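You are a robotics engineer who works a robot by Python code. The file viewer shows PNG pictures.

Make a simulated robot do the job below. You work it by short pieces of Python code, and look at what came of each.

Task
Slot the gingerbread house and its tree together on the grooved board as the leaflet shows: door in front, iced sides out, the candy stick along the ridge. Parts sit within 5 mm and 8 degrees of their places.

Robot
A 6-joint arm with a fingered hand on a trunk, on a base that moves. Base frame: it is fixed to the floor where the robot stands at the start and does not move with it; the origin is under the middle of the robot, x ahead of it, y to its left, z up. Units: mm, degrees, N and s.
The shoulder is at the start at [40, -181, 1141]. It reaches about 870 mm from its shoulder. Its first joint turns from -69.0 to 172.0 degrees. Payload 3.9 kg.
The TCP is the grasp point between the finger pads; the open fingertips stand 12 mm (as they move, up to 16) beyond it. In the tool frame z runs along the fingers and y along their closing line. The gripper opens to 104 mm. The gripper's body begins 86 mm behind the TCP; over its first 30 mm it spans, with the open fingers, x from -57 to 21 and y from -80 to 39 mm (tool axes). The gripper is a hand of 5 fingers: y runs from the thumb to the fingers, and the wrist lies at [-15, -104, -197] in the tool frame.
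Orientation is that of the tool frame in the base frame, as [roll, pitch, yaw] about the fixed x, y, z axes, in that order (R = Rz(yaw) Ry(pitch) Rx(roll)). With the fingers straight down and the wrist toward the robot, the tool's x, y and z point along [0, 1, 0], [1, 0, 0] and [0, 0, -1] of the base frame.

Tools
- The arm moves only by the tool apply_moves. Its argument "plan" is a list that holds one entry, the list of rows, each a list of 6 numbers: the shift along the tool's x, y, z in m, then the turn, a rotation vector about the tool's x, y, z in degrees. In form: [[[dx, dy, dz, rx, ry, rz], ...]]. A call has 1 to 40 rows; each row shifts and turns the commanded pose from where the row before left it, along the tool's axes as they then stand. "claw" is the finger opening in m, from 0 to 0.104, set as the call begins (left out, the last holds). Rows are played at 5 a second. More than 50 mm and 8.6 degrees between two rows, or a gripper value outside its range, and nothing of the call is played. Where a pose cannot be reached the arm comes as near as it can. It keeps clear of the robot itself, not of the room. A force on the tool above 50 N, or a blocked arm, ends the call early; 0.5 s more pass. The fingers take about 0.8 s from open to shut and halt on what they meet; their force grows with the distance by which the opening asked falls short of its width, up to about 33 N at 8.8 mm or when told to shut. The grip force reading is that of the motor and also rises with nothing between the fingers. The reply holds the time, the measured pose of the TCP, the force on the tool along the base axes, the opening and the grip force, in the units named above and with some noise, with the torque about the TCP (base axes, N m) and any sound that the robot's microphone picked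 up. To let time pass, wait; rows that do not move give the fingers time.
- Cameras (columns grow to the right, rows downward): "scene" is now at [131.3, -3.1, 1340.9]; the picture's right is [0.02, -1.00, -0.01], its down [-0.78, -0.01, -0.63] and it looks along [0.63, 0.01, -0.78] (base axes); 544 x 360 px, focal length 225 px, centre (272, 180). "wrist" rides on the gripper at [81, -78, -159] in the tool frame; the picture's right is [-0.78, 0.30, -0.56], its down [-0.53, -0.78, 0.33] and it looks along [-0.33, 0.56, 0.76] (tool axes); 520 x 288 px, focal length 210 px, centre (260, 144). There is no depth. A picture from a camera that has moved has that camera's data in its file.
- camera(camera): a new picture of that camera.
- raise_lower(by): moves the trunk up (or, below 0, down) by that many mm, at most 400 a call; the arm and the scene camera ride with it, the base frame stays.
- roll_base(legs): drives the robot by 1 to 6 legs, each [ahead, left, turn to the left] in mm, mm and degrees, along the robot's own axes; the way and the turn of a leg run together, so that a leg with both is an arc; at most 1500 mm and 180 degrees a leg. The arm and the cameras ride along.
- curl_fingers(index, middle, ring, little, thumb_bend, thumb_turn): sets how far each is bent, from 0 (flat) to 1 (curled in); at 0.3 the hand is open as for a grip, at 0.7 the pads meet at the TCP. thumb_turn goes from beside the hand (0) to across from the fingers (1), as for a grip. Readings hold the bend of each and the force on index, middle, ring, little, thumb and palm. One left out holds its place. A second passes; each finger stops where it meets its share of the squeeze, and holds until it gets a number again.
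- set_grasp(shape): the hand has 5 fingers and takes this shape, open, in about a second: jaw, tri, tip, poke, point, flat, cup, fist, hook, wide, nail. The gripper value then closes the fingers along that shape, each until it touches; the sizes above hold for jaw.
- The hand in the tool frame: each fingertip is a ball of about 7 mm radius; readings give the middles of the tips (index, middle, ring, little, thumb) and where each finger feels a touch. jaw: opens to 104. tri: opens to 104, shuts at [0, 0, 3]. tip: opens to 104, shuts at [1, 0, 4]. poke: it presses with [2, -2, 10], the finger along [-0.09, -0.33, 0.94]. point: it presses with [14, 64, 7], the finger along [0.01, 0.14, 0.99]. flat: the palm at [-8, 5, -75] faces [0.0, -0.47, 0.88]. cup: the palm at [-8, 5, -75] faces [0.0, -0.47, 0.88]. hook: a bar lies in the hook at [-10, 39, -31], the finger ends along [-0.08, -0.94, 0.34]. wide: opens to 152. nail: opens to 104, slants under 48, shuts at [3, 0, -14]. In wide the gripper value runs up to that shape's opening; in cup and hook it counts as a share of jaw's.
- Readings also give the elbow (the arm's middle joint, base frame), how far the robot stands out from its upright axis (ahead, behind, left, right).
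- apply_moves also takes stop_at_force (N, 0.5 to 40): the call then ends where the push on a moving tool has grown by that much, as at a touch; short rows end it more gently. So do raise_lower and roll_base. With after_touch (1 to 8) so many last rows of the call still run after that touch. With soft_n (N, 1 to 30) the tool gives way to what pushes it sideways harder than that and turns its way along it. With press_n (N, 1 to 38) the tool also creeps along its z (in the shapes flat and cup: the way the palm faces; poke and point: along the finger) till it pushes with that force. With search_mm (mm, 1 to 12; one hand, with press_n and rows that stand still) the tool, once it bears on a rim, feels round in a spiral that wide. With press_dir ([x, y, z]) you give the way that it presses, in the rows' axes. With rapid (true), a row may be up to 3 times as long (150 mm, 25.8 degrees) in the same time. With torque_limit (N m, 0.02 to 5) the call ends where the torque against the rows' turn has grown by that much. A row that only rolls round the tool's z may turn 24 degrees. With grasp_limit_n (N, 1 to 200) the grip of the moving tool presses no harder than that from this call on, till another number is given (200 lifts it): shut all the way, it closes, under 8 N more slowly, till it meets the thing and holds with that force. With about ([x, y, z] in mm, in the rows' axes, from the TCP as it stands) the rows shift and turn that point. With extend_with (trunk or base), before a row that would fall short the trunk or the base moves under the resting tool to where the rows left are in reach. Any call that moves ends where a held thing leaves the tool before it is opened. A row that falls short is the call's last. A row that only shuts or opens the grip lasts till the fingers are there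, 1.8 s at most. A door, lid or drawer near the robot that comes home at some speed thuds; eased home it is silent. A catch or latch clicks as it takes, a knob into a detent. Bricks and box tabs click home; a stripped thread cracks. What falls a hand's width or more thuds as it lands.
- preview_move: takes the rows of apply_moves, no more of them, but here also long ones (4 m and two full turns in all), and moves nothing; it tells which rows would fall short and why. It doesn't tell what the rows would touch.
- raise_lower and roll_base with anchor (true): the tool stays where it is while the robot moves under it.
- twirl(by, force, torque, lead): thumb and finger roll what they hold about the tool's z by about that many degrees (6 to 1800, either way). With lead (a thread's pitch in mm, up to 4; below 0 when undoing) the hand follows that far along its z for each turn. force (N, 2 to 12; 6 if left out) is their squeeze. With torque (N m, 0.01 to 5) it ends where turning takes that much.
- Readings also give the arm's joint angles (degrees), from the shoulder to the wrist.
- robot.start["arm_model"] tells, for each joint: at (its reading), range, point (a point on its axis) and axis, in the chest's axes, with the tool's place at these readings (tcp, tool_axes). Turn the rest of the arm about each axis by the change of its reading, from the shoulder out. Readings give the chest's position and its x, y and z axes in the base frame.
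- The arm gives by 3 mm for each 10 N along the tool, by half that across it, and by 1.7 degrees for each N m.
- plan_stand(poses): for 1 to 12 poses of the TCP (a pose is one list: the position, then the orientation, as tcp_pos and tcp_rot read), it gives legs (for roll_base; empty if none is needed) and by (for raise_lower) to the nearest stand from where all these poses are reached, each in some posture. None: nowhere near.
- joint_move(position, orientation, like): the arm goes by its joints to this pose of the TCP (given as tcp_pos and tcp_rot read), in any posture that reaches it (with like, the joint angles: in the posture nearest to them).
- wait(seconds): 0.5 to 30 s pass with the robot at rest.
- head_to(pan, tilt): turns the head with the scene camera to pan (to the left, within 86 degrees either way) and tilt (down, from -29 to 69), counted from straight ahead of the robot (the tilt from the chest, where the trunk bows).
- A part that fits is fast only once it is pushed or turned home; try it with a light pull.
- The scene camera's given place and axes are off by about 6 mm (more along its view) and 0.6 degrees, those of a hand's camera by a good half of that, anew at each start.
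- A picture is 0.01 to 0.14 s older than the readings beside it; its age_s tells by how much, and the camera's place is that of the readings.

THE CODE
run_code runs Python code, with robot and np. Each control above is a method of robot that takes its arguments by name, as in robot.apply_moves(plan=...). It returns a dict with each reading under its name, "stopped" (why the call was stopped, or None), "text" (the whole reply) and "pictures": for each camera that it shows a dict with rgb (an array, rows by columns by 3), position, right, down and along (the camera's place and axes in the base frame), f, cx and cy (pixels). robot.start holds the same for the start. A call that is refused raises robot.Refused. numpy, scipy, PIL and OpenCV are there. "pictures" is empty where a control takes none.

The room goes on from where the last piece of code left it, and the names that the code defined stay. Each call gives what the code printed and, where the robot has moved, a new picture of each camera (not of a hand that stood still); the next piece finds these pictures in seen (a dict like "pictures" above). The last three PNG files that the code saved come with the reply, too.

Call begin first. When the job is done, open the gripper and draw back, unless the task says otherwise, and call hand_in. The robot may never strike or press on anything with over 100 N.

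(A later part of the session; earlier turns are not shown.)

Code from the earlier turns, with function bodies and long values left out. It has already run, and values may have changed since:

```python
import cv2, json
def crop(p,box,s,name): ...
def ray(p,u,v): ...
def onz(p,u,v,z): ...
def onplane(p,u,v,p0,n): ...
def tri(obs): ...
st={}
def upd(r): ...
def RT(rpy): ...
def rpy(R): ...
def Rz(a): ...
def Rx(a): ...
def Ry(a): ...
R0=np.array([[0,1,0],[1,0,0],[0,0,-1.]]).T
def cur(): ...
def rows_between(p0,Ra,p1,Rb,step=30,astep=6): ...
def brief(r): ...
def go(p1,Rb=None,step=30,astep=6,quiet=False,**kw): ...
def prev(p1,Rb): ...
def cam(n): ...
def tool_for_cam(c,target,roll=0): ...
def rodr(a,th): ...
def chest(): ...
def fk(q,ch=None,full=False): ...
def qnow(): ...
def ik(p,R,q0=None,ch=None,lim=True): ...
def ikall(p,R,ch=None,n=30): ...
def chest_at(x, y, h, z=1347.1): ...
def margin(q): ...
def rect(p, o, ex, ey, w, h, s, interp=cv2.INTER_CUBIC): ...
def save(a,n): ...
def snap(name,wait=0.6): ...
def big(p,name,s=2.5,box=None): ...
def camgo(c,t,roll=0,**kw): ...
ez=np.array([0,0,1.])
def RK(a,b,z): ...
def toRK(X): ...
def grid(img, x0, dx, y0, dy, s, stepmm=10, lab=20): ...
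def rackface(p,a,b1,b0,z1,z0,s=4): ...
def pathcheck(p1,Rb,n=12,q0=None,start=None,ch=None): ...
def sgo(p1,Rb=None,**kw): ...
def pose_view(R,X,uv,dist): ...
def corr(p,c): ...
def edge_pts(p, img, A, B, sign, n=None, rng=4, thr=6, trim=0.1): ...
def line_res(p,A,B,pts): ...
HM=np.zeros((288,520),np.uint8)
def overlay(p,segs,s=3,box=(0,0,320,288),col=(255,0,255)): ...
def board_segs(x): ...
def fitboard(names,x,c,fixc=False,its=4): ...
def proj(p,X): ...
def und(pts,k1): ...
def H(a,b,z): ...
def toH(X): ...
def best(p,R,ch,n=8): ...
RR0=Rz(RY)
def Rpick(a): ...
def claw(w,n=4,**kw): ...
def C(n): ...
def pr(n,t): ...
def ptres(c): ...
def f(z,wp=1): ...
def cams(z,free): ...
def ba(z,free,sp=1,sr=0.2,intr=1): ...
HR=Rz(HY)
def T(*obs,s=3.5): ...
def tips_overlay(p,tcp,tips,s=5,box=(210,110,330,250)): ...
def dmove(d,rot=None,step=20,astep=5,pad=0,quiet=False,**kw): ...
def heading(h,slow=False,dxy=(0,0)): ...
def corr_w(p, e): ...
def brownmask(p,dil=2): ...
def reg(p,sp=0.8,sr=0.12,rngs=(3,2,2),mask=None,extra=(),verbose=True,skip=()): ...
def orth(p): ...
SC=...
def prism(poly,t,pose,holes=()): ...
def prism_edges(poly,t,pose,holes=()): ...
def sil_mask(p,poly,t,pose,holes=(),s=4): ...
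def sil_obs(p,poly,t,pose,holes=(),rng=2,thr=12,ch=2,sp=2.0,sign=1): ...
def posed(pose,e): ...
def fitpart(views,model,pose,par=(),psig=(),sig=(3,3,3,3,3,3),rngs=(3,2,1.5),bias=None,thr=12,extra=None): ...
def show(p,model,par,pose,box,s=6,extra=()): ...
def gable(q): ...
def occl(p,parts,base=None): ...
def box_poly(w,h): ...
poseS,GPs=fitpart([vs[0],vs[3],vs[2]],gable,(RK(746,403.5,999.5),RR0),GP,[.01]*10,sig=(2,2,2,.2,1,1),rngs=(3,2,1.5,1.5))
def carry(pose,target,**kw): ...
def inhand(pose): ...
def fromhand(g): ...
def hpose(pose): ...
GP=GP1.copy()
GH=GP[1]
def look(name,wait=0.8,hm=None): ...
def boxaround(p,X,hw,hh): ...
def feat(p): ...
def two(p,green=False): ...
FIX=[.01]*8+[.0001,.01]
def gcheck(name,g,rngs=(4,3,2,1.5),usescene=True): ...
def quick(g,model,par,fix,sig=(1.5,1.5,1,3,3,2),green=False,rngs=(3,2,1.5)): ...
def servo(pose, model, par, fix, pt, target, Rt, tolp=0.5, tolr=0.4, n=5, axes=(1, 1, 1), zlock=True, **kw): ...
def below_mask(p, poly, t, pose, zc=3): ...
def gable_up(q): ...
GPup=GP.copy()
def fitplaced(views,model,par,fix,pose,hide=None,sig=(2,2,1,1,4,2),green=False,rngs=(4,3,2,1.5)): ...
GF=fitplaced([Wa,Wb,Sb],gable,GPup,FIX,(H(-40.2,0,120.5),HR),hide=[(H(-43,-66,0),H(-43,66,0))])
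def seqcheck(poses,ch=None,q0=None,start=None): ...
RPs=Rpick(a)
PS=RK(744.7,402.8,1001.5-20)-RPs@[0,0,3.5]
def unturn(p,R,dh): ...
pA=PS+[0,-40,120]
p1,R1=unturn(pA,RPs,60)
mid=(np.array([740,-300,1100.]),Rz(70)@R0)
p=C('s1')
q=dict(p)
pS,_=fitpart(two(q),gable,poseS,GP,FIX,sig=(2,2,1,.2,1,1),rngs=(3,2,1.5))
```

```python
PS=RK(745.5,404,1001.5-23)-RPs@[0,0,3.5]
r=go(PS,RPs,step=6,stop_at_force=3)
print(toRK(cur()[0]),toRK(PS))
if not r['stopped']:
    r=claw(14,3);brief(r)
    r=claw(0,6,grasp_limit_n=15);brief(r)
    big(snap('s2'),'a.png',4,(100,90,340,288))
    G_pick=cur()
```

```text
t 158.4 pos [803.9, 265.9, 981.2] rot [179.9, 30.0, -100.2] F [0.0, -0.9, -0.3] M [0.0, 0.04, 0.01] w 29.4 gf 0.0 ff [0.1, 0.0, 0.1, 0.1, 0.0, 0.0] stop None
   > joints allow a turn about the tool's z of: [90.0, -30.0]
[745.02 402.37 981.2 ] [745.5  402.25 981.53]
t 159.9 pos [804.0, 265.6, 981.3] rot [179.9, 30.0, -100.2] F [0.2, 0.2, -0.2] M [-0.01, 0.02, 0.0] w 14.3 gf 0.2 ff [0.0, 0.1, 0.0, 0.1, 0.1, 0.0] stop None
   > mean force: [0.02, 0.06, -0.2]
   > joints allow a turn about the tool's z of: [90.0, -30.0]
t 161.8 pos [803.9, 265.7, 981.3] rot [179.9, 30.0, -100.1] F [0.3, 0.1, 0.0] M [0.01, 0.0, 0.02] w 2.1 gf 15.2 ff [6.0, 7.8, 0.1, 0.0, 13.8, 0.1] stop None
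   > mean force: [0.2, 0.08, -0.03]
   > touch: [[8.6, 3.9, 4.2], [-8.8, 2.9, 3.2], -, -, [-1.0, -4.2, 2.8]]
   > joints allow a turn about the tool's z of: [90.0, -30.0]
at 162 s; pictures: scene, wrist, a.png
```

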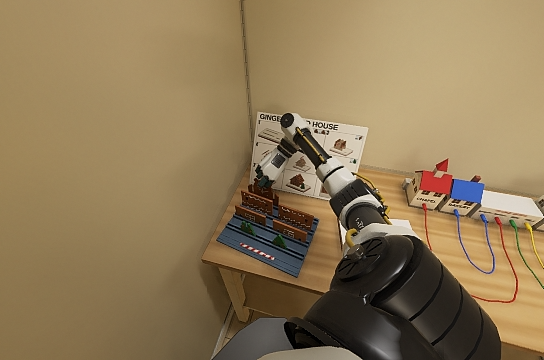

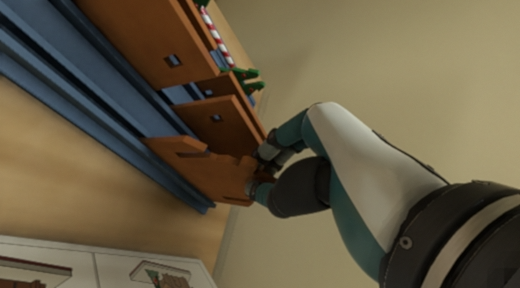

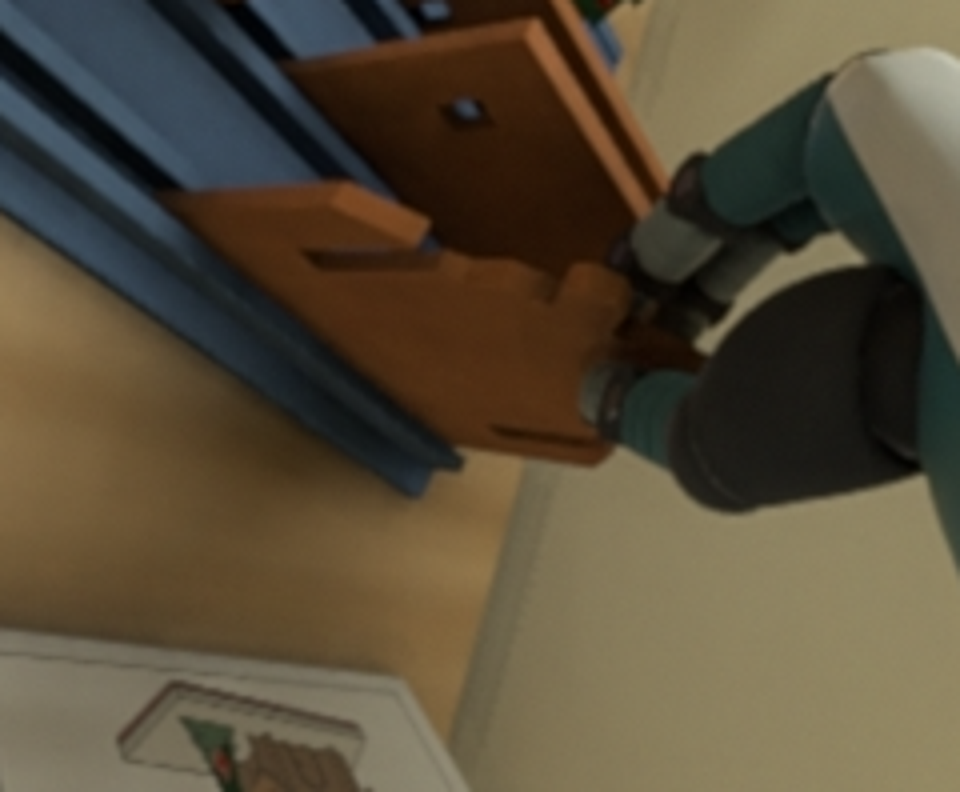

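```python
gS=inhand((RK(745.3,403.5,1001.5),RR0))
r=dmove([0,0,25],step=4,stop_at_force=6)
if not r['stopped']:
    r=dmove([0,0,85],step=15)
    sgo(RK(745,360,1140),step=15)
    print(st['joint angles'])
    big(snap('s3'),'a.png',4,(100,90,340,288))
    p0,Ra=cur()
    p1,R1=unturn(p0,Ra,52);ch=chest_at(192,80,8)
    print(p1)
    RBs=HR@Rz(180)@RR0.T@Ra
    seqcheck([([720,-290,1130],Rz(-50)@R1),([740,-220,1130],RBs),(H(40,0,250),RBs),(H(40,0,100),RBs)],ch,qnow(),(p1,R1))
```

```text
t 164.3 pos [804.2, 264.5, 1006.7] rot [179.9, 30.0, -100.2] F [0.5, -0.5, -1.0] M [0.02, -0.03, -0.03] w 1.9 gf 15.5 ff [6.6, 7.3, 0.0, 0.0, 14.0, 0.0] stop None
   > touch: [[7.9, 3.6, 4.5], [-9.7, 2.3, 3.7], -, -, [0.9, -2.3, 3.7]]
   > joints allow a turn about the tool's z of: [90.0, -20.0]
t 166.0 pos [804.9, 264.2, 1093.3] rot [179.9, 30.0, -100.2] F [-0.2, -0.1, -0.6] M [0.01, -0.03, 0.01] w 1.9 gf 15.1 ff [6.8, 7.2, 0.1, 0.1, 14.1, 0.0] stop None
   > touch: [[7.6, 4.1, 4.0], [-9.7, 2.9, 3.6], -, -, [0.4, -4.5, 3.0]]
   > joints allow a turn about the tool's z of: [60.0, -10.0]
t 167.5 pos [797.1, 223.7, 1138.2] rot [-180.0, 30.0, -100.2] F [-0.7, 0.0, -0.9] M [-0.01, 0.03, -0.02] w 3.6 gf 15.2 ff [6.7, 7.7, 0.0, 0.0, 14.4, 0.1] stop None
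   > touch: [[8.4, 3.1, 3.0], [-9.1, 2.5, 3.6], -, -, [0.6, -3.7, 2.8]]
   > joints allow a turn about the tool's z of: [30.0, -20.0]
[24.3, 69.0, 0.0, 87.2, 113.5, -98.6, -109.7]
[ 677.38 -308.16 1138.1 ]
   [ 720 -290 1130] -99 [ -2.34  84.59 112.33  88.78 -44.37 -49.95]
   [ 740 -220 1130] -99 [ 27.94  12.82 112.41  -9.84 -99.36 -19.39]
   [ 784.75 -113.59 1132.23] 14.9 [ 36.66  -8.14  97.79 -30.31 -92.07 -22.88]
   [ 784.75 -113.59  982.23] 14.9 [ 22.71  -6.91  88.11 -30.55 -70.85 -12.44]
at 168 s; pictures: scene, wrist, a.png
```

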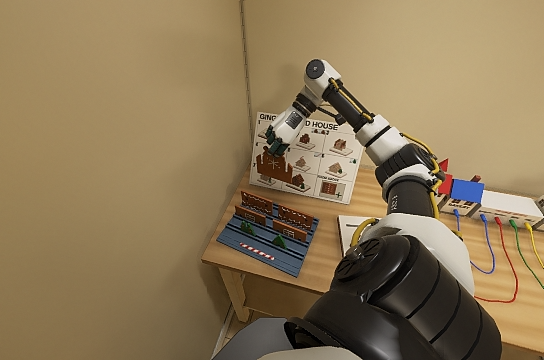

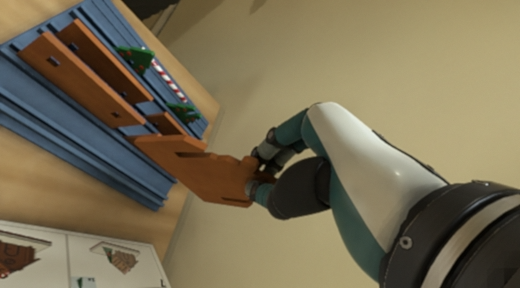

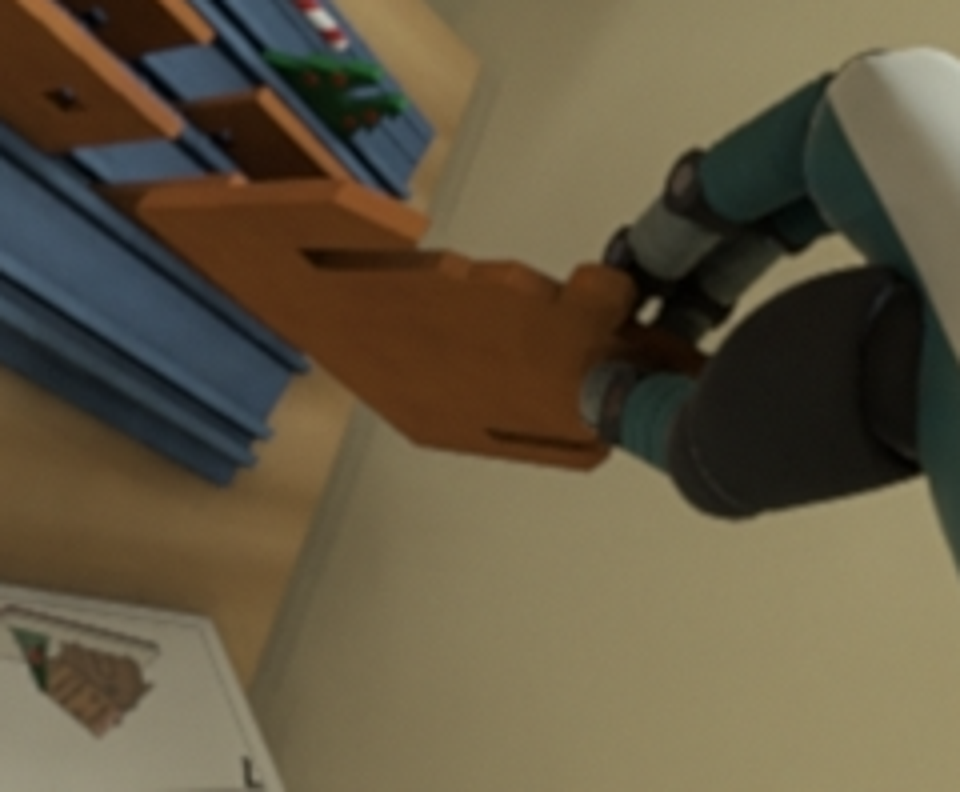

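```python
heading(8,True)
upd(robot.head_to(pan=-20,tilt=50))
p0,Ra=cur()
way=[([760,-260,1138],Rz(-25)@Ra),([800,-200,1138],Rz(-60)@Ra),(H(45,-10,255),RBs)]
seqcheck(way)
```

```text
t 175.8 pos [672.4, -318.3, 1138.7] rot [179.9, 30.0, -152.9] F [0.7, 0.4, 0.0] M [-0.01, 0.01, -0.05] w 3.6 gf 15.3 ff [6.6, 7.5, 0.0, 0.0, 14.2, 0.0] stop None
   > touch: [[8.2, 2.7, 3.0], [-8.8, 2.7, 4.5], -, -, [0.4, -3.7, 3.1]]
[191.8, 83.6, 7.2]
   [ 760 -260 1138] 16.1 [ 32.63  51.23  92.42  85.6  -89.82 -82.52]
   [ 800 -200 1138] 25.6 [ 33.34  28.45 104.21  39.49 -89.43 -48.57]
   [ 791.43 -122.55 1137.23] 15.4 [ 39.04  -7.61  94.54 -29.3  -91.23 -22.64]
at 177 s; pictures: scene, wrist
```

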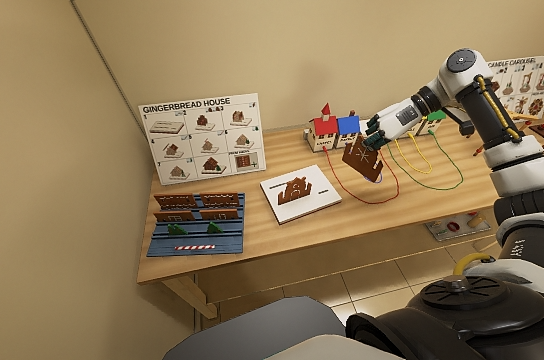

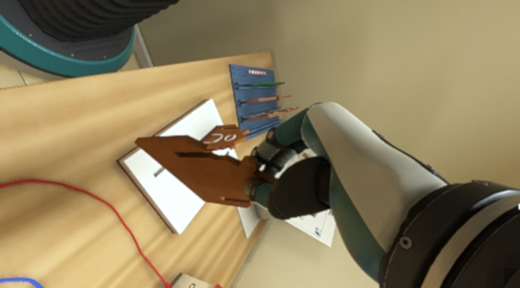

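```python
for p,R in way: sgo(p,R,step=12,astep=3,quiet=True)
print(hpose(fromhand(gS)))
HB=HR@Rz(180)
carry(fromhand(gS),(H(42,0,GH+50),HB),step=12)
pose2=gcheck('s4',gS,rngs=(6,5,4,3,2,1.5))
```

```text
(array([ 45.86, -12.93, 276.18]), array([   0.2 ,   -0.  , -179.79]))
t 189.9 pos [785.7, -112.8, 1046.0] rot [179.8, 30.0, 99.8] F [0.4, -0.1, -0.3] M [0.0, -0.01, 0.01] w 3.1 gf 15.3 ff [6.6, 6.5, 0.0, 0.0, 13.0, 0.1] stop None
   > touch: [[9.4, 2.6, 3.9], [-10.7, 3.1, 4.7], -, -, [0.0, -4.0, 4.0]]
   > joints allow a turn about the tool's z of: [10.0, -80.0]
reg 105 0.06 [ 0.23  1.23  0.24 -0.04 -0.01  0.08]
reg 33 0.09 [ 0.17  0.11  0.05  0.02 -0.03  0.03]
fit n [43, 48, 12, 8] med 0.15 [ -2.24   0.18  -0.33   0.04  -1.65  -2.    63.25 132.38  43.88   9.8   89.68  25.79  38.32  13.98   0.99   6.01]
  sd [0.45 0.61 0.68 0.27 0.15 0.16 0.01 0.01 0.01 0.01 0.01 0.01 0.01 0.01 0.   0.01]
(array([ 43.06,  -0.82, 183.45]), array([  0.06,  -1.56, 177.75])) foot [39.45 -0.82 51.12] tcp [ 41.09   0.71 163.57] [[9.0, 7.9, 4.4], [-10.4, 8.0, 4.2], [-25.6, -4.0, -64.4], [-37.2, -6.4, -70.3], [0.4, -9.9, 3.2]]
at 191 s; pictures: scene, wrist, a.png, b.png
```

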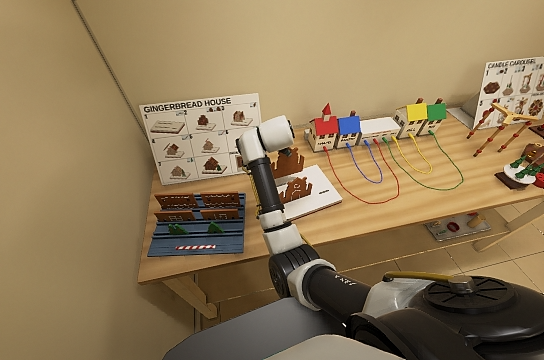

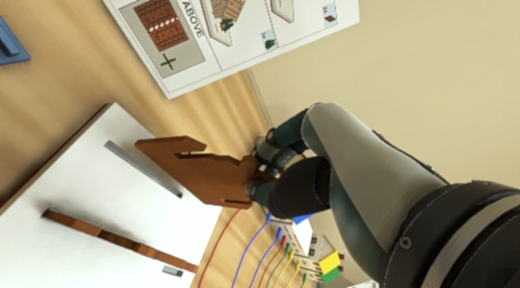

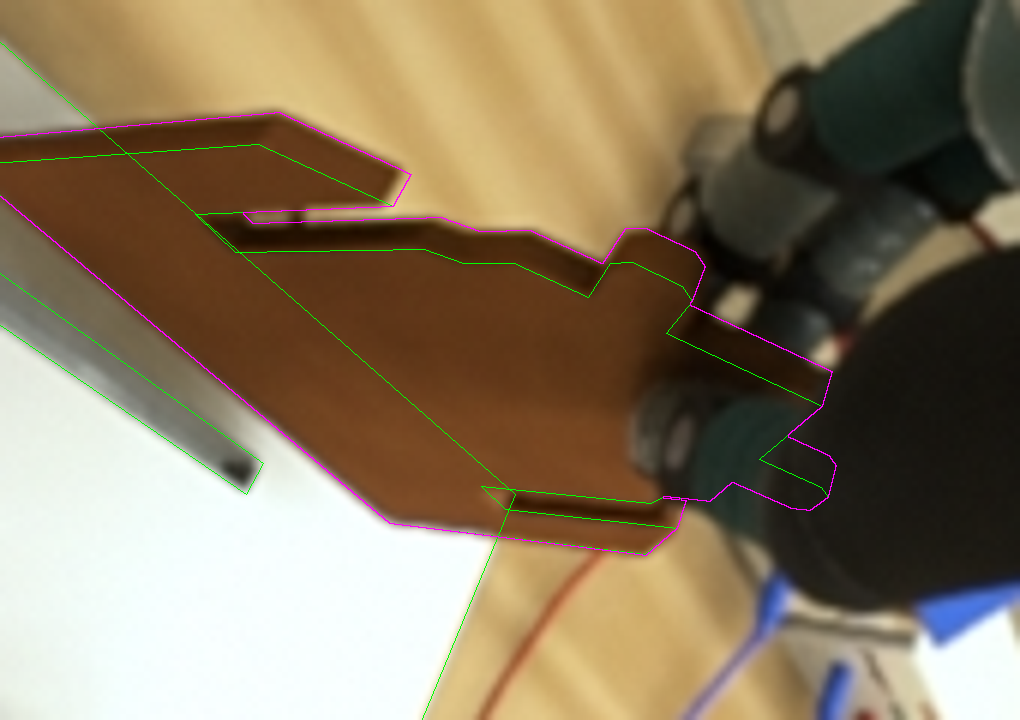

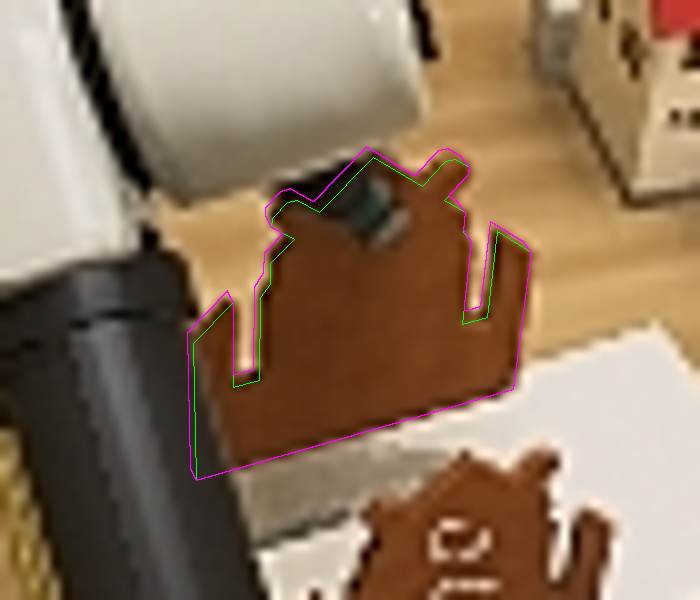

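```python
g=inhand(pose2)
carry(pose2,(H(40.2,0,GH+12),HB),step=6,stop_at_force=3)
pose2=quick(g,gable,GP,FIX,rngs=(4,3,2,1.5))
pose2=servo(pose2,gable,GP,FIX,(0,0,-GH),H(40.2,0,4),HB,tolp=0.7,tolr=0.5,n=3,axes=(1,0,1))
pose2=gcheck('s5',inhand(pose2))
```

```text
t 192.7 pos [783.5, -111.2, 1005.9] rot [178.2, 30.1, 101.2] F [-0.1, 0.2, -0.6] M [-0.01, -0.02, 0.04] w 3.2 gf 15.4 ff [7.0, 6.5, 0.0, 0.0, 13.6, 0.1] stop None
   > touch: [[9.5, 3.5, 3.4], [-10.3, 3.0, 3.5], -, -, [-2.4, -3.8, 3.1]]
   > joints allow a turn about the tool's z of: [10.0, -130.0]
0 d [ 1.33 -2.14 -6.12] r [-1.17 -0.59 -0.86]
1 d [ 1.27 -2.7   1.3 ] r [-1.68 -1.57 -0.69]
2 d [-1.66  1.6  -0.22] r [ 0.95 -0.66  0.56]
reg 101 0.08 [-0.03  1.69 -0.18  0.1  -0.02  0.06]
reg 30 0.1 [ 0.25  0.01 -0.08  0.02 -0.02  0.01]
fit n [66, 29, 5, 5] med 0.09 [  0.9   -0.66   0.25   1.59   1.98  -0.71  63.25 132.38  43.88   9.8   89.68  25.79  38.32  13.98   0.99   6.01]
  sd [0.5  0.68 0.73 0.31 0.14 0.16 0.01 0.01 0.01 0.01 0.01 0.01 0.01 0.01 0.   0.01]
(array([ 42.04,  -0.86, 135.67]), array([  0.65,   0.32, 179.54])) foot [42.76 -2.37  3.3 ] tcp [ 40.68   2.92 117.37] [[8.9, 7.8, 2.4], [-9.9, 7.9, 4.8], [-25.6, -4.0, -64.4], [-37.2, -6.4, -70.3], [0.1, -8.9, 3.9]]
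at 198 s; pictures: scene, wrist, a.png, b.png
```

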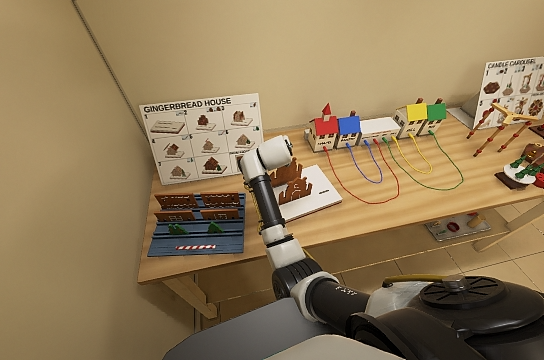

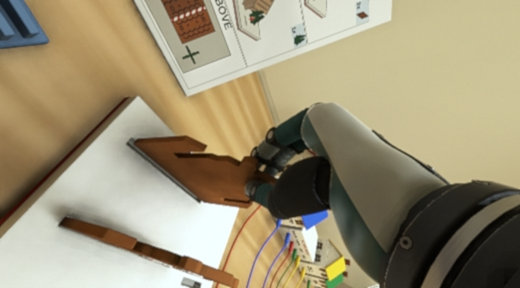

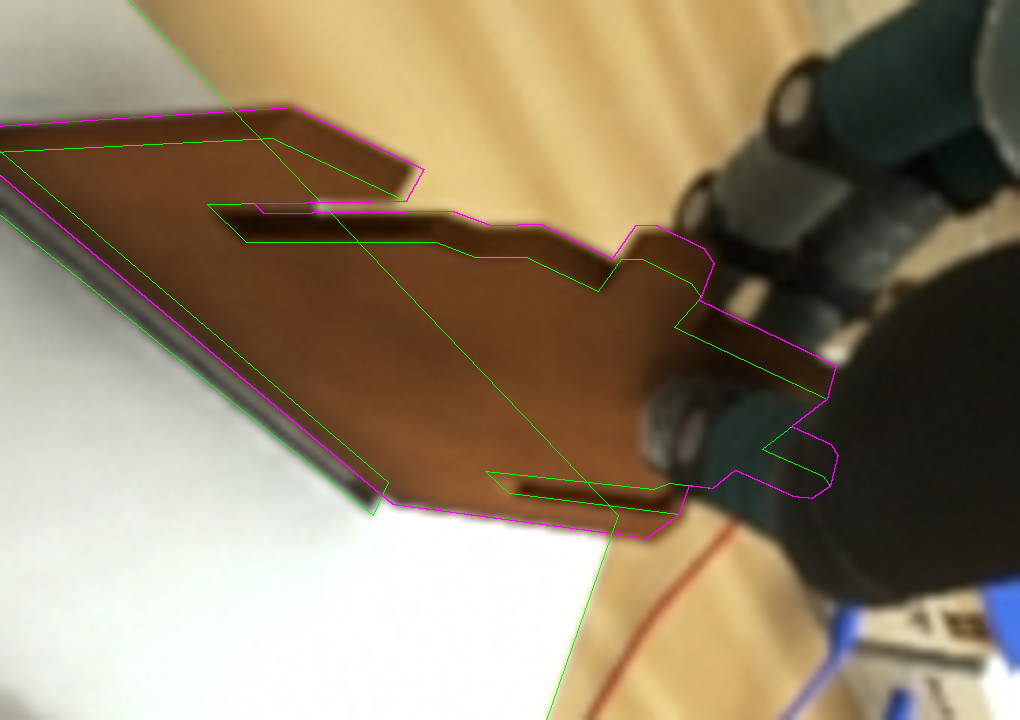

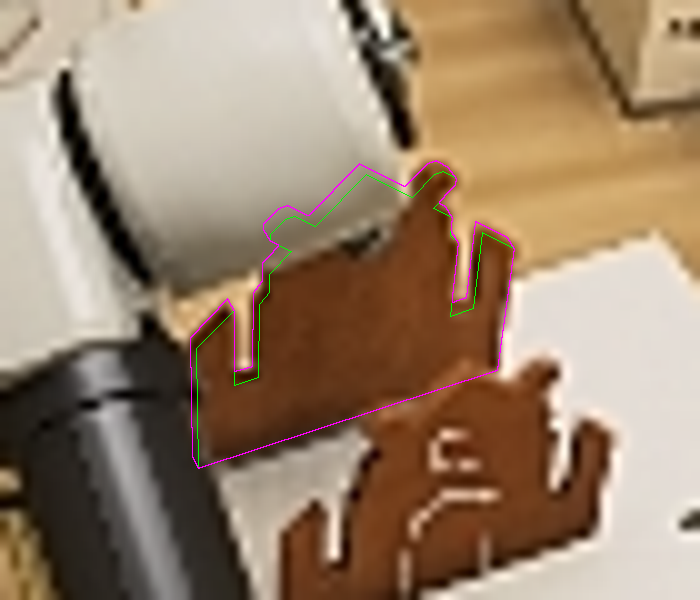

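```python
pose2=servo(pose2,gable,GP,FIX,(0,0,-GH),H(40.2,0,2.5),HB,tolp=0.9,tolr=0.8,n=5,axes=(0,0,1))
g=inhand(pose2);z0=cur()[0][2];print(toH(pose2[0]+pose2[1]@[0,0,-GH]))
r=dmove([0,0,-20],step=1.5,stop_at_force=2.5)
print('went',cur()[0][2]-z0)
pose2=gcheck('s6',g)
```

```text
0 d [-2.56  2.37 -0.8 ] r [0.65 0.31 0.46]
1 d [ 0.69 -1.43  1.01] r [-0.66 -0.71 -0.34]
2 d [ 1.23 -0.78 -1.32] r [-0.66 -0.78 -0.54]
3 d [ 0.07 -0.57  0.29] r [-1.18 -0.99  0.19]
[40.13  0.57  2.21]
t 204.8 pos [785.4, -110.3, 983.8] rot [178.1, 31.8, 99.9] F [0.0, -0.5, 1.2] M [-0.01, 0.04, 0.01] w 3.5 gf 14.9 ff [6.7, 7.5, 0.0, 0.1, 14.4, 0.0] stop stopped in row 14: the force on the tool changed by as much as was asked; the commanded pose now lies on the row's line, as far along as the tool got
   > touch: [[8.4, 3.3, 3.5], [-9.0, 3.1, 2.8], -, -, [-0.1, -3.9, 3.7]]
   > joints allow a turn about the tool's z of: [0.0, -120.0]
   > stopped in row 14: the force on the tool changed by as much as was asked; the commanded pose now lies on the row's line, as far along as the tool got
went -15.200000000000045
reg 67 0.05 [-0.09  2.59  0.11  0.05 -0.01  0.02]
reg 28 0.1 [ 0.17  0.12  0.02  0.02 -0.02  0.03]
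fit n [65, 25, 8, 4] med 0.07 [  2.49  -3.25   1.17   3.91   2.83  -0.98  63.25 132.38  43.88   9.8   89.68  25.79  38.32  13.98   0.99   6.01]
  sd [0.7  0.89 1.09 0.31 0.16 0.2  0.01 0.01 0.01 0.01 0.01 0.01 0.01 0.01 0.   0.01]
(array([ 40.14,   1.53, 120.63]), array([  2.72,   1.85, 178.88])) foot [ 44.29  -4.83 -11.53] tcp [ 41.12   3.14 101.57] [[7.9, 7.6, 3.6], [-9.1, 8.2, 4.0], [-25.6, -4.0, -64.4], [-37.2, -6.4, -70.3], [0.1, -8.9, 3.9]]
at 206 s; pictures: scene, wrist, a.png, b.png
```

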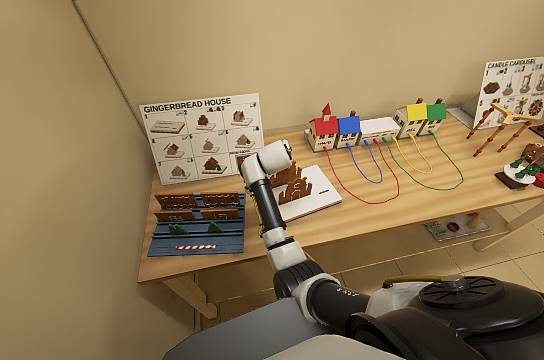

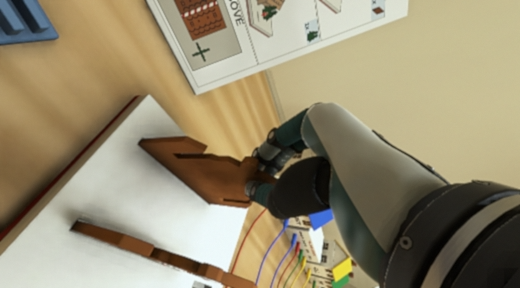

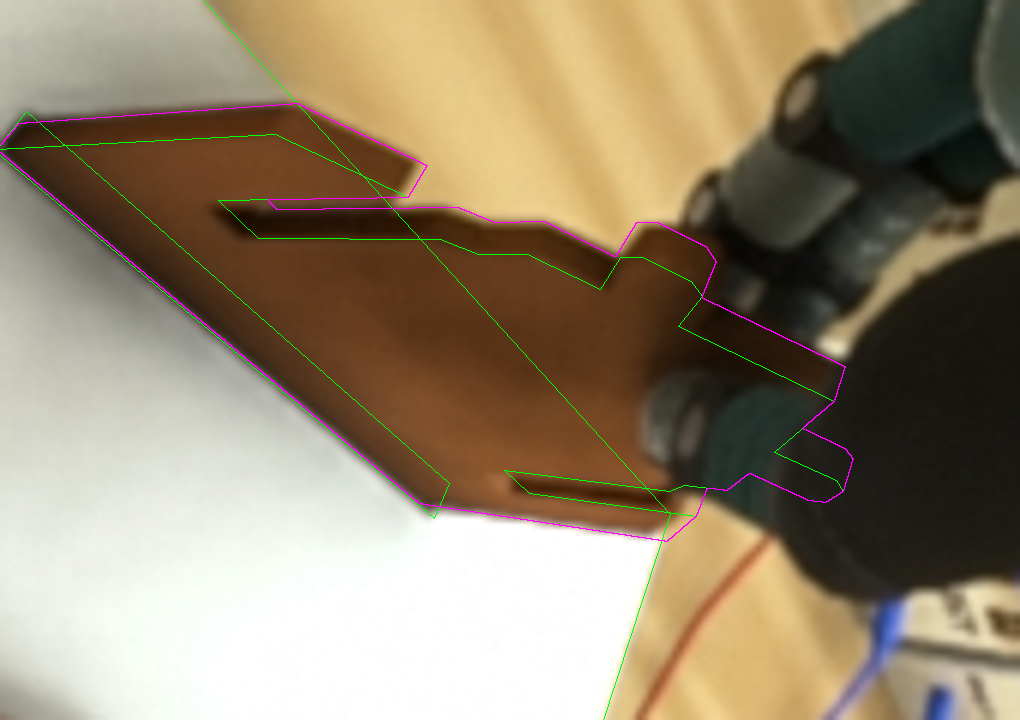

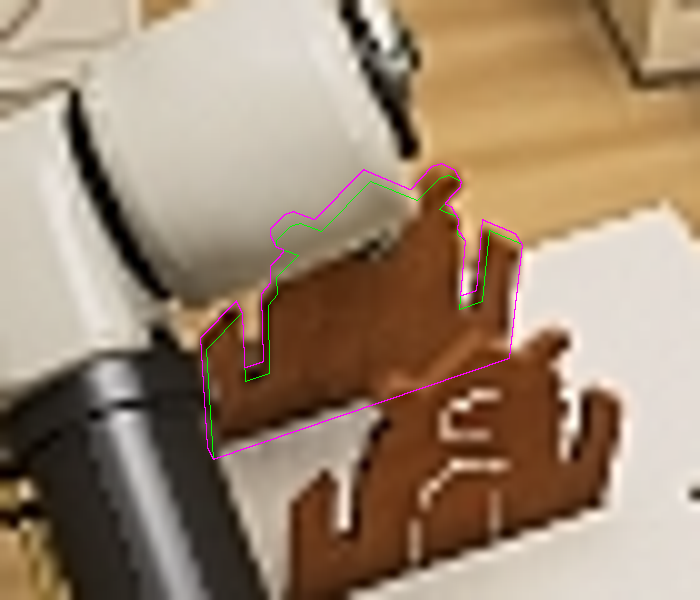

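```python
Wc=reg(C('s6'),mask=HM);Wc['mask']=HM.copy();cv2.circle(Wc['mask'],(262,160),22,1,-1)
pq=fitplaced([Wc],gable,GPup,FIX,(H(41,0,120.7),HB),hide=[(H(37,-66,0),H(37,66,0))],sig=(2,2,.5,1,4,1));print(hpose(pq))
dx=40.2-toH(pq[0])[0]
if abs(dx)>1.5: dmove(HR@[dx*0.85,0,0],step=1,pad=1)
r=claw(12,4);brief(r)
r=claw(26,3);brief(r)
r=dmove(-cur()[1][:,2]*30+[0,0,30],step=10)
Wa,Sa=look('h3')
GB=fitplaced([Wa],gable,GPup,FIX,(H(40.2,0,120.7),HB),hide=[(H(37,-66,0),H(37,66,0))]);print(hpose(GB))
save(show(Wa,gable,GPup,GB,boxaround(Wa,H(20,0,60),110,80),5),'a.png')
```

```text
reg 67 0.05 [-0.09  2.59  0.11  0.05 -0.01  0.02]
fit n [27, 26] med 0.06 [ -0.29  -0.43  -0.04   0.42   0.01  -0.36  63.25 119.5   43.88   9.8   89.68  25.79  38.32  13.98   0.99   6.01]
  sd [0.54 0.68 0.48 0.86 0.72 0.33 0.01 0.01 0.01 0.01 0.01 0.01 0.01 0.01 0.   0.01]
(array([ 41.29,   0.43, 120.66]), array([  0.42,   0.01, 179.64]))
t 207.3 pos [785.4, -110.4, 983.6] rot [178.1, 31.8, 99.9] F [-0.8, 0.4, 0.1] M [-0.01, 0.03, -0.03] w 11.5 gf 0.2 ff [0.0, 0.1, 0.0, 0.0, 0.0, 0.0] stop None
   > mean force: [0.07, 0.05, 0.05]
   > joints allow a turn about the tool's z of: [0.0, -120.0]
t 208.5 pos [785.4, -110.4, 983.6] rot [178.1, 31.8, 99.9] F [0.1, -0.1, 0.8] M [0.04, -0.01, 0.04] w 24.9 gf 0.0 ff [0.1, 0.0, 0.1, 0.1, 0.0, 0.0] stop None
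   > mean force: [0.01, 0.11, 0.08]
   > joints allow a turn about the tool's z of: [0.0, -120.0]
t 209.8 pos [781.0, -99.7, 1020.4] rot [178.1, 31.8, 99.9] F [0.1, 0.3, -0.7] M [0.04, -0.03, 0.0] w 24.9 gf 0.0 ff [0.0, 0.0, 0.0, 0.0, 0.0, 0.1] stop None
   > out of reach, approached as far as the arm can: row 5 (row 5: the arm would meet the robot's body; short by 8.0 mm and 0.0 degrees)
   > joints allow a turn about the tool's z of: [0.0, -100.0]
reg 84 0.07 [ 0.06  0.76  0.09  0.1  -0.22  0.11]
reg 31 0.08 [-0.02  0.47  0.3   0.03 -0.03  0.02]
fit n [34, 26] med 0.04 [  0.1   -0.38  -0.05  -0.29  -0.11   0.11  63.25 119.5   43.88   9.8   89.68  25.79  38.32  13.98   0.99   6.01]
  sd [0.43 0.74 0.72 0.39 0.29 0.21 0.01 0.01 0.01 0.01 0.01 0.01 0.01 0.01 0.   0.01]
(array([ 40.1 ,   0.38, 120.65]), array([  -0.29,   -0.11, -179.89]))
at 211 s; pictures: scene, wrist, a.png
```

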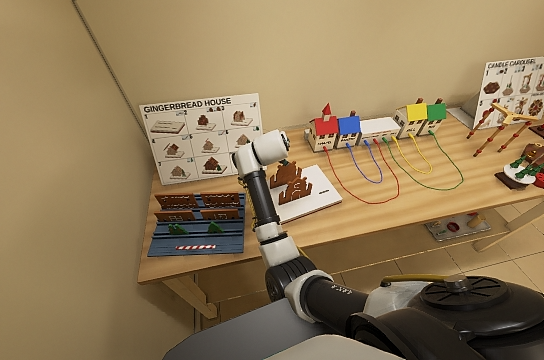

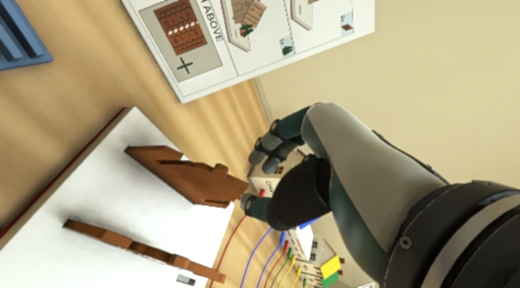

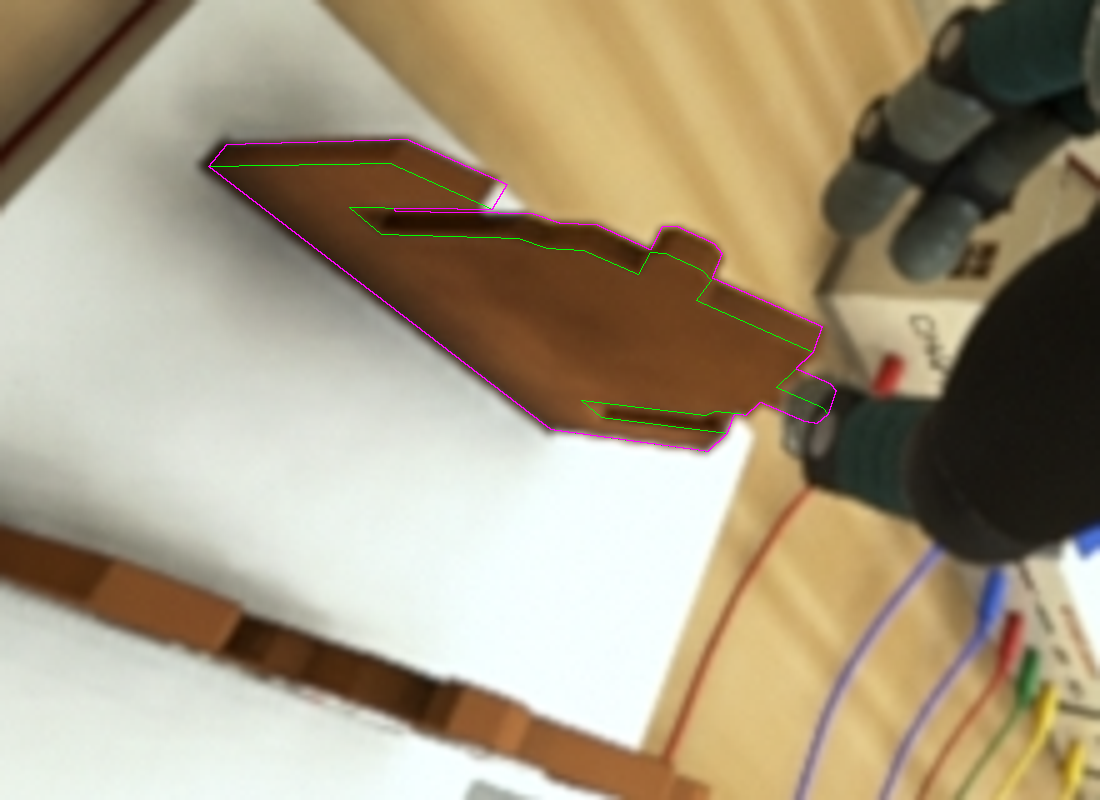

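```python
sgo(H(40,-60,230),HR@R0,quiet=True)
upd(robot.head_to(pan=-30,tilt=25))
Sx=cam('scene');cp=Sx['position'];print(cp)
res={}
for ax,sg in((0,1),(0,-1),(1,1),(1,-1)):
    out=[]
    for P in ([640,-130,1330],[600,-200,1330],[680,-100,1400]):
        d=np.array(P)-cp;d/=np.linalg.norm(d)
        u=np.cross(d,ez);u/=np.linalg.norm(u);v=np.cross(d,u)
        for th in range(0,360,30):
            z=np.cos(np.radians(th))*u+np.sin(np.radians(th))*v
            R=np.array([sg*d,np.cross(z,sg*d),z]).T if ax==0 else np.array([np.cross(sg*d,z),sg*d,z]).T
            q,e=ik(np.array(P,float),R,lim=False)
            if e<1 and margin(q)>5: out.append((round(margin(q)),P,th,q.round(),R))
    out.sort(key=lambda t:-t[0]);res[ax,sg]=out
    print(ax,sg,[o[:4] for o in out[:3]])
```

```text
[ 273.1   36.1 1588.2]
0 1 [(29, [600, -200, 1330], 330, array([  12.,    6.,  105., -130.,  -65.,   19.])), (27, [600, -200, 1330], 300, array([  -6.,   28.,  117., -122.,  -50.,   22.])), (27, [680, -100, 1400], 270, array([  9.,  18., 117., -27.,  24., -77.]))]
0 -1 [(36, [640, -130, 1330], 120, array([ 38.,  66., 105., 128., -79.,  -2.])), (25, [680, -100, 1400], 210, array([ 10.,  22., 119.,  15.,  21.,  66.])), (24, [680, -100, 1400], 150, array([ 33.,  68., 107., 140., -49., -19.]))]
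1 1 [(15, [680, -100, 1400], 150, array([  52.,   51.,  123.,   82., -100.,  105.])), (13, [600, -200, 1330], 270, array([  -4.,   -3.,  131.,  -81.,  -39., -123.])), (12, [600, -200, 1330], 120, array([  41.,   80.,  124.,  103., -103.,  102.]))]
1 -1 [(44, [640, -130, 1330], 210, array([ 7., 43., 98., -6., 71., 14.])), (42, [680, -100, 1400], 240, array([ 25.,  19.,  90., -11.,  72.,   1.])), (41, [640, -130, 1330], 240, array([  5.,  25., 103.,   0.,  67., -11.]))]
at 214 s; pictures: scene, wrist
```

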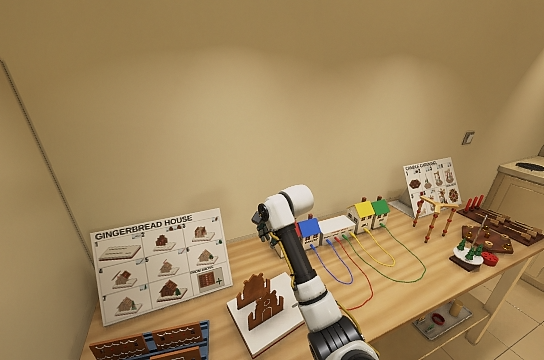

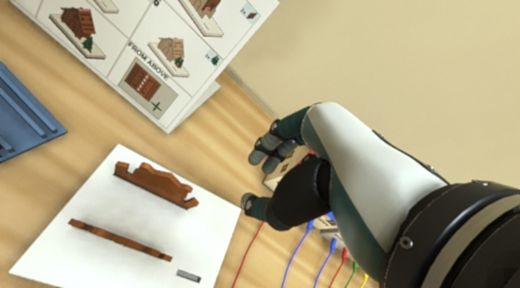

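```python
def q7(q): return [float(v) for v in [q[0],q[1],0,q[2],q[3],q[4],q[5]]]
def jmove(p,R,q=None):
    kw={} if q is None else {'like':q7(q)}
    r=upd(robot.joint_move(position=[float(v) for v in p],orientation=[float(v) for v in rpy(R)],**kw));brief(r);print(r['joint angles']);return r
sgo([740,-220,1180],HR@Rx(20)@Ry(-20)@R0,quiet=True)
claw(7,4,grasp_limit_n=200)
o=res[0,-1][0];jmove(o[1],o[4],o[3]);upd(robot.wait(seconds=0.5))
Sx=corr(cam('scene'),SC);pt,Rt=cur()
ia=grid(rect(Sx,pt+Rt@[0,110,-230],-Rt[:,1],Rt[:,2],260,260,3),110,-1,-230,1,3)
o=res[1,-1][0];jmove(o[1],o[4],o[3]);upd(robot.wait(seconds=0.5))
Sx=corr(cam('scene'),SC);pt,Rt=cur()
ib=grid(rect(Sx,pt+Rt@[-100,25,-230],Rt[:,0],Rt[:,2],220,260,3),-100,1,-230,1,3)
save(np.hstack([ia,ib]),'a.png');print(st['fingertips'])
```

```text
t 219.6 pos [640.1, -130.5, 1330.6] rot [150.1, -32.6, 155.8] F [0.0, 0.4, -0.5] M [-0.01, 0.0, -0.02] w 7.6 gf 0.0 ff [0.0, 0.0, 0.0, 0.0, 0.1, 0.0] stop None
[38.5, 64.7, 0.0, 105.6, 126.7, -79.0, -0.7]
Traceback (most recent call last):
  File "code64", line 11, in <module>
    o=res[1,-1][0];jmove(o[1],o[4],o[3]);upd(robot.wait(seconds=0.5))
                   ~~~~~^^^^^^^^^^^^^^^^
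  File "code64", line 5, in jmove
    r=upd(robot.joint_move(position=[float(v) for v in p],orientation=[float(v) for v in rpy(R)],**kw));brief(r);print(r['joint angles']);return r
          ~~~~~~~~~~~~~~~~^^^^^^^^^^^^^^^^^^^^^^^^^^^^^^^^^^^^^^^^^^^^^^^^^^^^^^^^^^^^^^^^^^^^^^^^^^^^
Refused: it found no way there; nothing moved
at 220 s; pictures: scene, wrist
```

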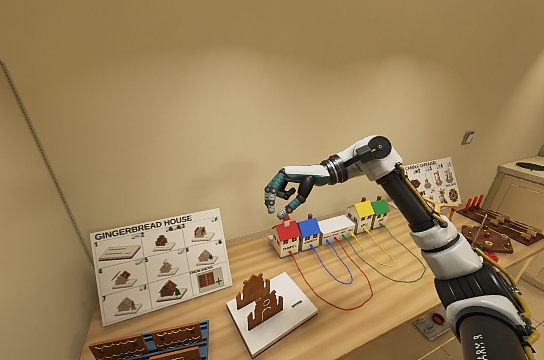

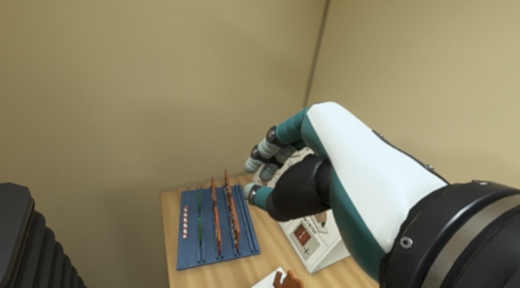

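```python
pt,Rt=cur()
ib=None
for ang,dp in ((-90,[0,0,0]),(90,[0,0,0]),(-90,[0,0,40]),(90,[40,0,40])):
    print(ang,pathcheck(pt+dp,Rt@Rz(ang)))
for b in (-30,30,60):
  for ang in (-90,90): print(b,ang,pathcheck(pt,Rt@Rx(b)@Rz(ang)))
save(ia,'a.png')
```

```text
-90 (np.float64(-21.0), array([  65.89,   34.68,   67.45,  141.34, -136.02,  -63.49]))
90 (np.float64(-20.8), array([  57.22,   39.66,  118.16,   83.05, -135.77,   98.9 ]))
-90 (np.float64(-21.3), array([  71.82,   33.87,   64.33,  142.61, -136.3 ,  -58.82]))
90 (np.float64(-29.4), array([  68.67,   28.2 ,  104.37,   66.68, -144.44,   88.47]))
-30 -90 (np.float64(7.5), array([  47.36,   50.08,   81.98,  149.66, -107.47,  -92.42]))
-30 90 (-99, array([ 24.46,  88.12, 131.14,  97.15, -62.28, 113.15]))
30 -90 (np.float64(-44.0), array([  76.69,   22.56,   50.28,  149.58, -159.  ,  -30.11]))
30 90 (np.float64(-47.3), array([  70.28,    7.31,   94.89,    1.69, -161.58,   26.19]))
60 -90 (-99, array([  77.59,   11.06,   28.43,  234.99, -176.85,   77.57]))
60 90 (np.float64(-44.2), array([  70.83,   -4.03,   78.47,  -50.59, -146.6 ,  -25.86]))
at 220 s; pictures: a.png
```

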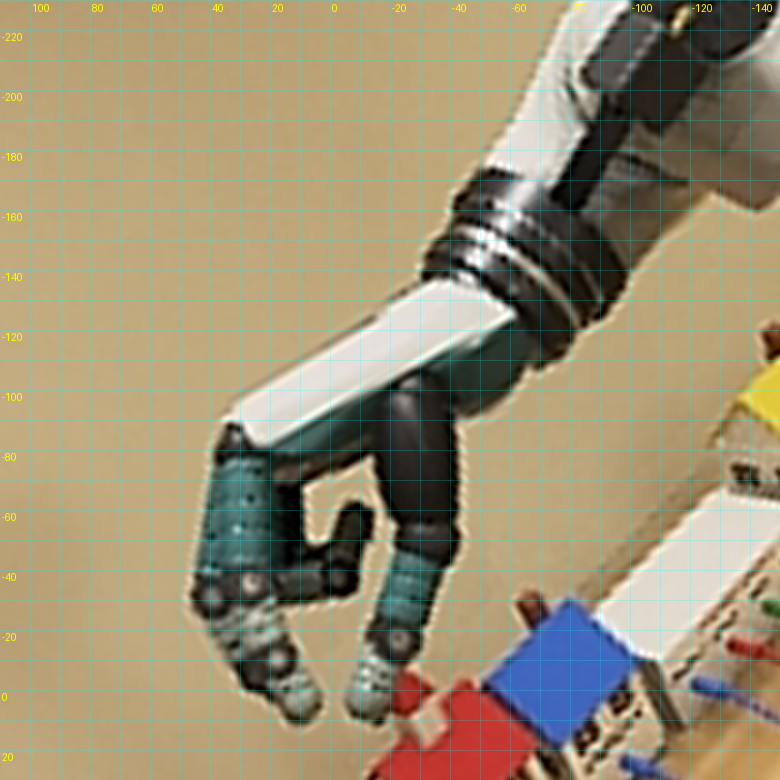

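```python
sgo(pt,Rt@Rx(-30)@Rz(-90),quiet=True);upd(robot.wait(seconds=0.5))
Sx=corr(cam('scene'),SC);pt,Rt=cur()
ib=grid(rect(Sx,pt+Rt@[-100,28,-200],Rt[:,0],Rt[:,2],220,230,4),-100,1,-200,1,4)
save(ib,'a.png');print(st['fingertips'])
```

```text
[[9.0, 10.5, 4.3], [-9.3, 11.0, 2.6], [-25.3, -7.1, -55.6], [-37.0, -8.1, -61.6], [-0.1, -11.1, 2.8]]
at 225 s; pictures: scene, wrist, a.png
```

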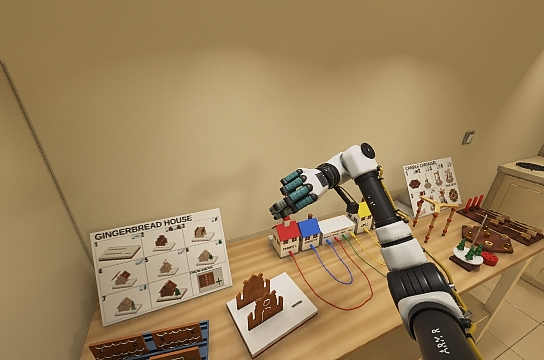

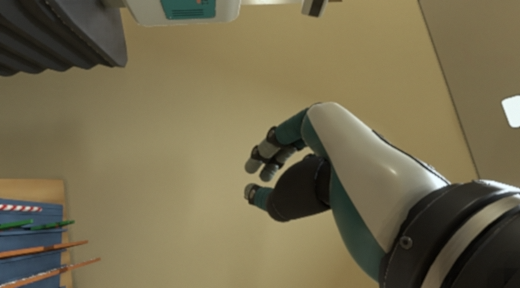

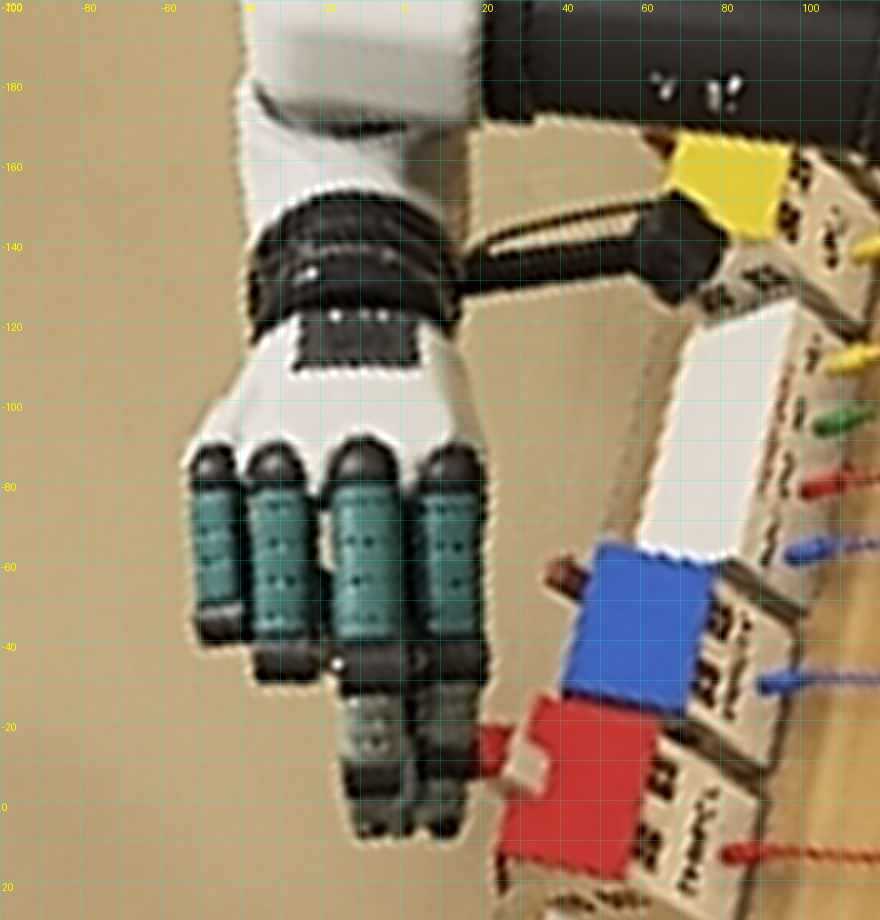

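```python
from matplotlib.path import Path as MPath
def hand_spheres(w=7):
    d=(w-7)/2
    ch={'index':[(9,10+d,3.5,7),(10,22+.8*d,-10,8),(11.5,35+.55*d,-33,9.5),(12,30,-82,10)],
        'middle':[(-9,10+d,4,7),(-8,23+.8*d,-9,8),(-8,37+.55*d,-33,9.5),(-9,32,-82,10)],
        'ring':[(-25,-6,-58,7),(-27,-2,-38,7.5),(-29,23,-38,9),(-31,30,-82,9)],
        'little':[(-37,-7,-64,6.5),(-40,-1,-47,7),(-45,19,-47,8),(-46,26,-82,8)],
        'thumb':[(0,-10-d,3,7),(0,-22-.8*d,-17,8.5),(2,-30-.5*d,-45,12),(3,-27-.2*d,-80,16)],
        'palm1':[(12,28,-84,10),(-5,-55,-120,24)],'palm2':[(-46,24,-84,9),(-20,-55,-120,24)],
        'wrist':[(-14,-60,-130,33),(-14,-104,-197,48)],'cam':[(20,-80,-160,10),(60,-80,-160,10),(85,-82,-165,24)]}
    P=[];N=[]
    for k,c_ in ch.items():
        c_=np.array(c_,float)
        for a,b in zip(c_[:-1],c_[1:]):
            n=int(np.ceil(np.linalg.norm(a[:3]-b[:3])/4))
            for t in np.linspace(0,1,n+1):P.append(a+(b-a)*t);N.append(k)
    return np.array(P),N
def pdist(P,poly,t,pose):
    L=(P-pose[0])@pose[1];pl=np.array(poly,float);q=L[:,1:]
    A=pl;B=np.roll(pl,-1,0);AB=B-A
    tt=np.clip(((q[:,None]-A)*AB).sum(-1)/(AB**2).sum(-1),0,1)
    d2=np.linalg.norm(q[:,None]-(A+tt[...,None]*AB),axis=-1).min(1)
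    ins=MPath(pl).contains_points(q);d2=np.where(ins,-d2,d2);d1=np.abs(L[:,0])-t/2
    return np.hypot(np.maximum(d1,0),np.maximum(d2,0))+np.minimum(np.maximum(d1,d2),0)
def clear(p,R,objs,w=7):
    Sp,N=hand_spheres(w);P=Sp[:,:3]@R.T+p;out={}
    for k,(poly,t,pose) in objs.items():
        d=pdist(P,poly,t,pose)-Sp[:,3];i=d.argmin();out[k]=(round(float(d[i]),1),N[i])
    return out
OB={'gf':(gable(GP)[0],6,GF),'gb':(gable(GP)[0],6,GB)}
# right wall: part frame a = thumb->fingers
WR=HR@Rz(90)
def grip(pose,b,h,tilt):
    # tips' middle at (b,h) of the part; tilt>0: hand leans toward its camera side
    R=pose[1]@Rx(-tilt)@R0
    return pose[0]+pose[1]@[0,b,h]-R@[0,0,3.5],R
for tilt in (0,8,15,22):
  for zb in (0,6,12):
    bst=max(((min(v[0] for w in(7,18) for v in clear(*grip((H(0,-43.9,67+zb),WR),b,-10,tilt),OB,w).values()),b) for b in range(-16,22,2)))
    print(tilt,zb,bst,clear(*grip((H(0,-43.9,67+zb),WR),bst[1],-10,tilt),OB,18))
```

```text
Traceback (most recent call last):
  File "code67", line 2, in <module>
    from matplotlib.path import Path as MPath
ModuleNotFoundError: No module named 'matplotlib'
at 225 s; pictures: none, as the robot has not moved
```

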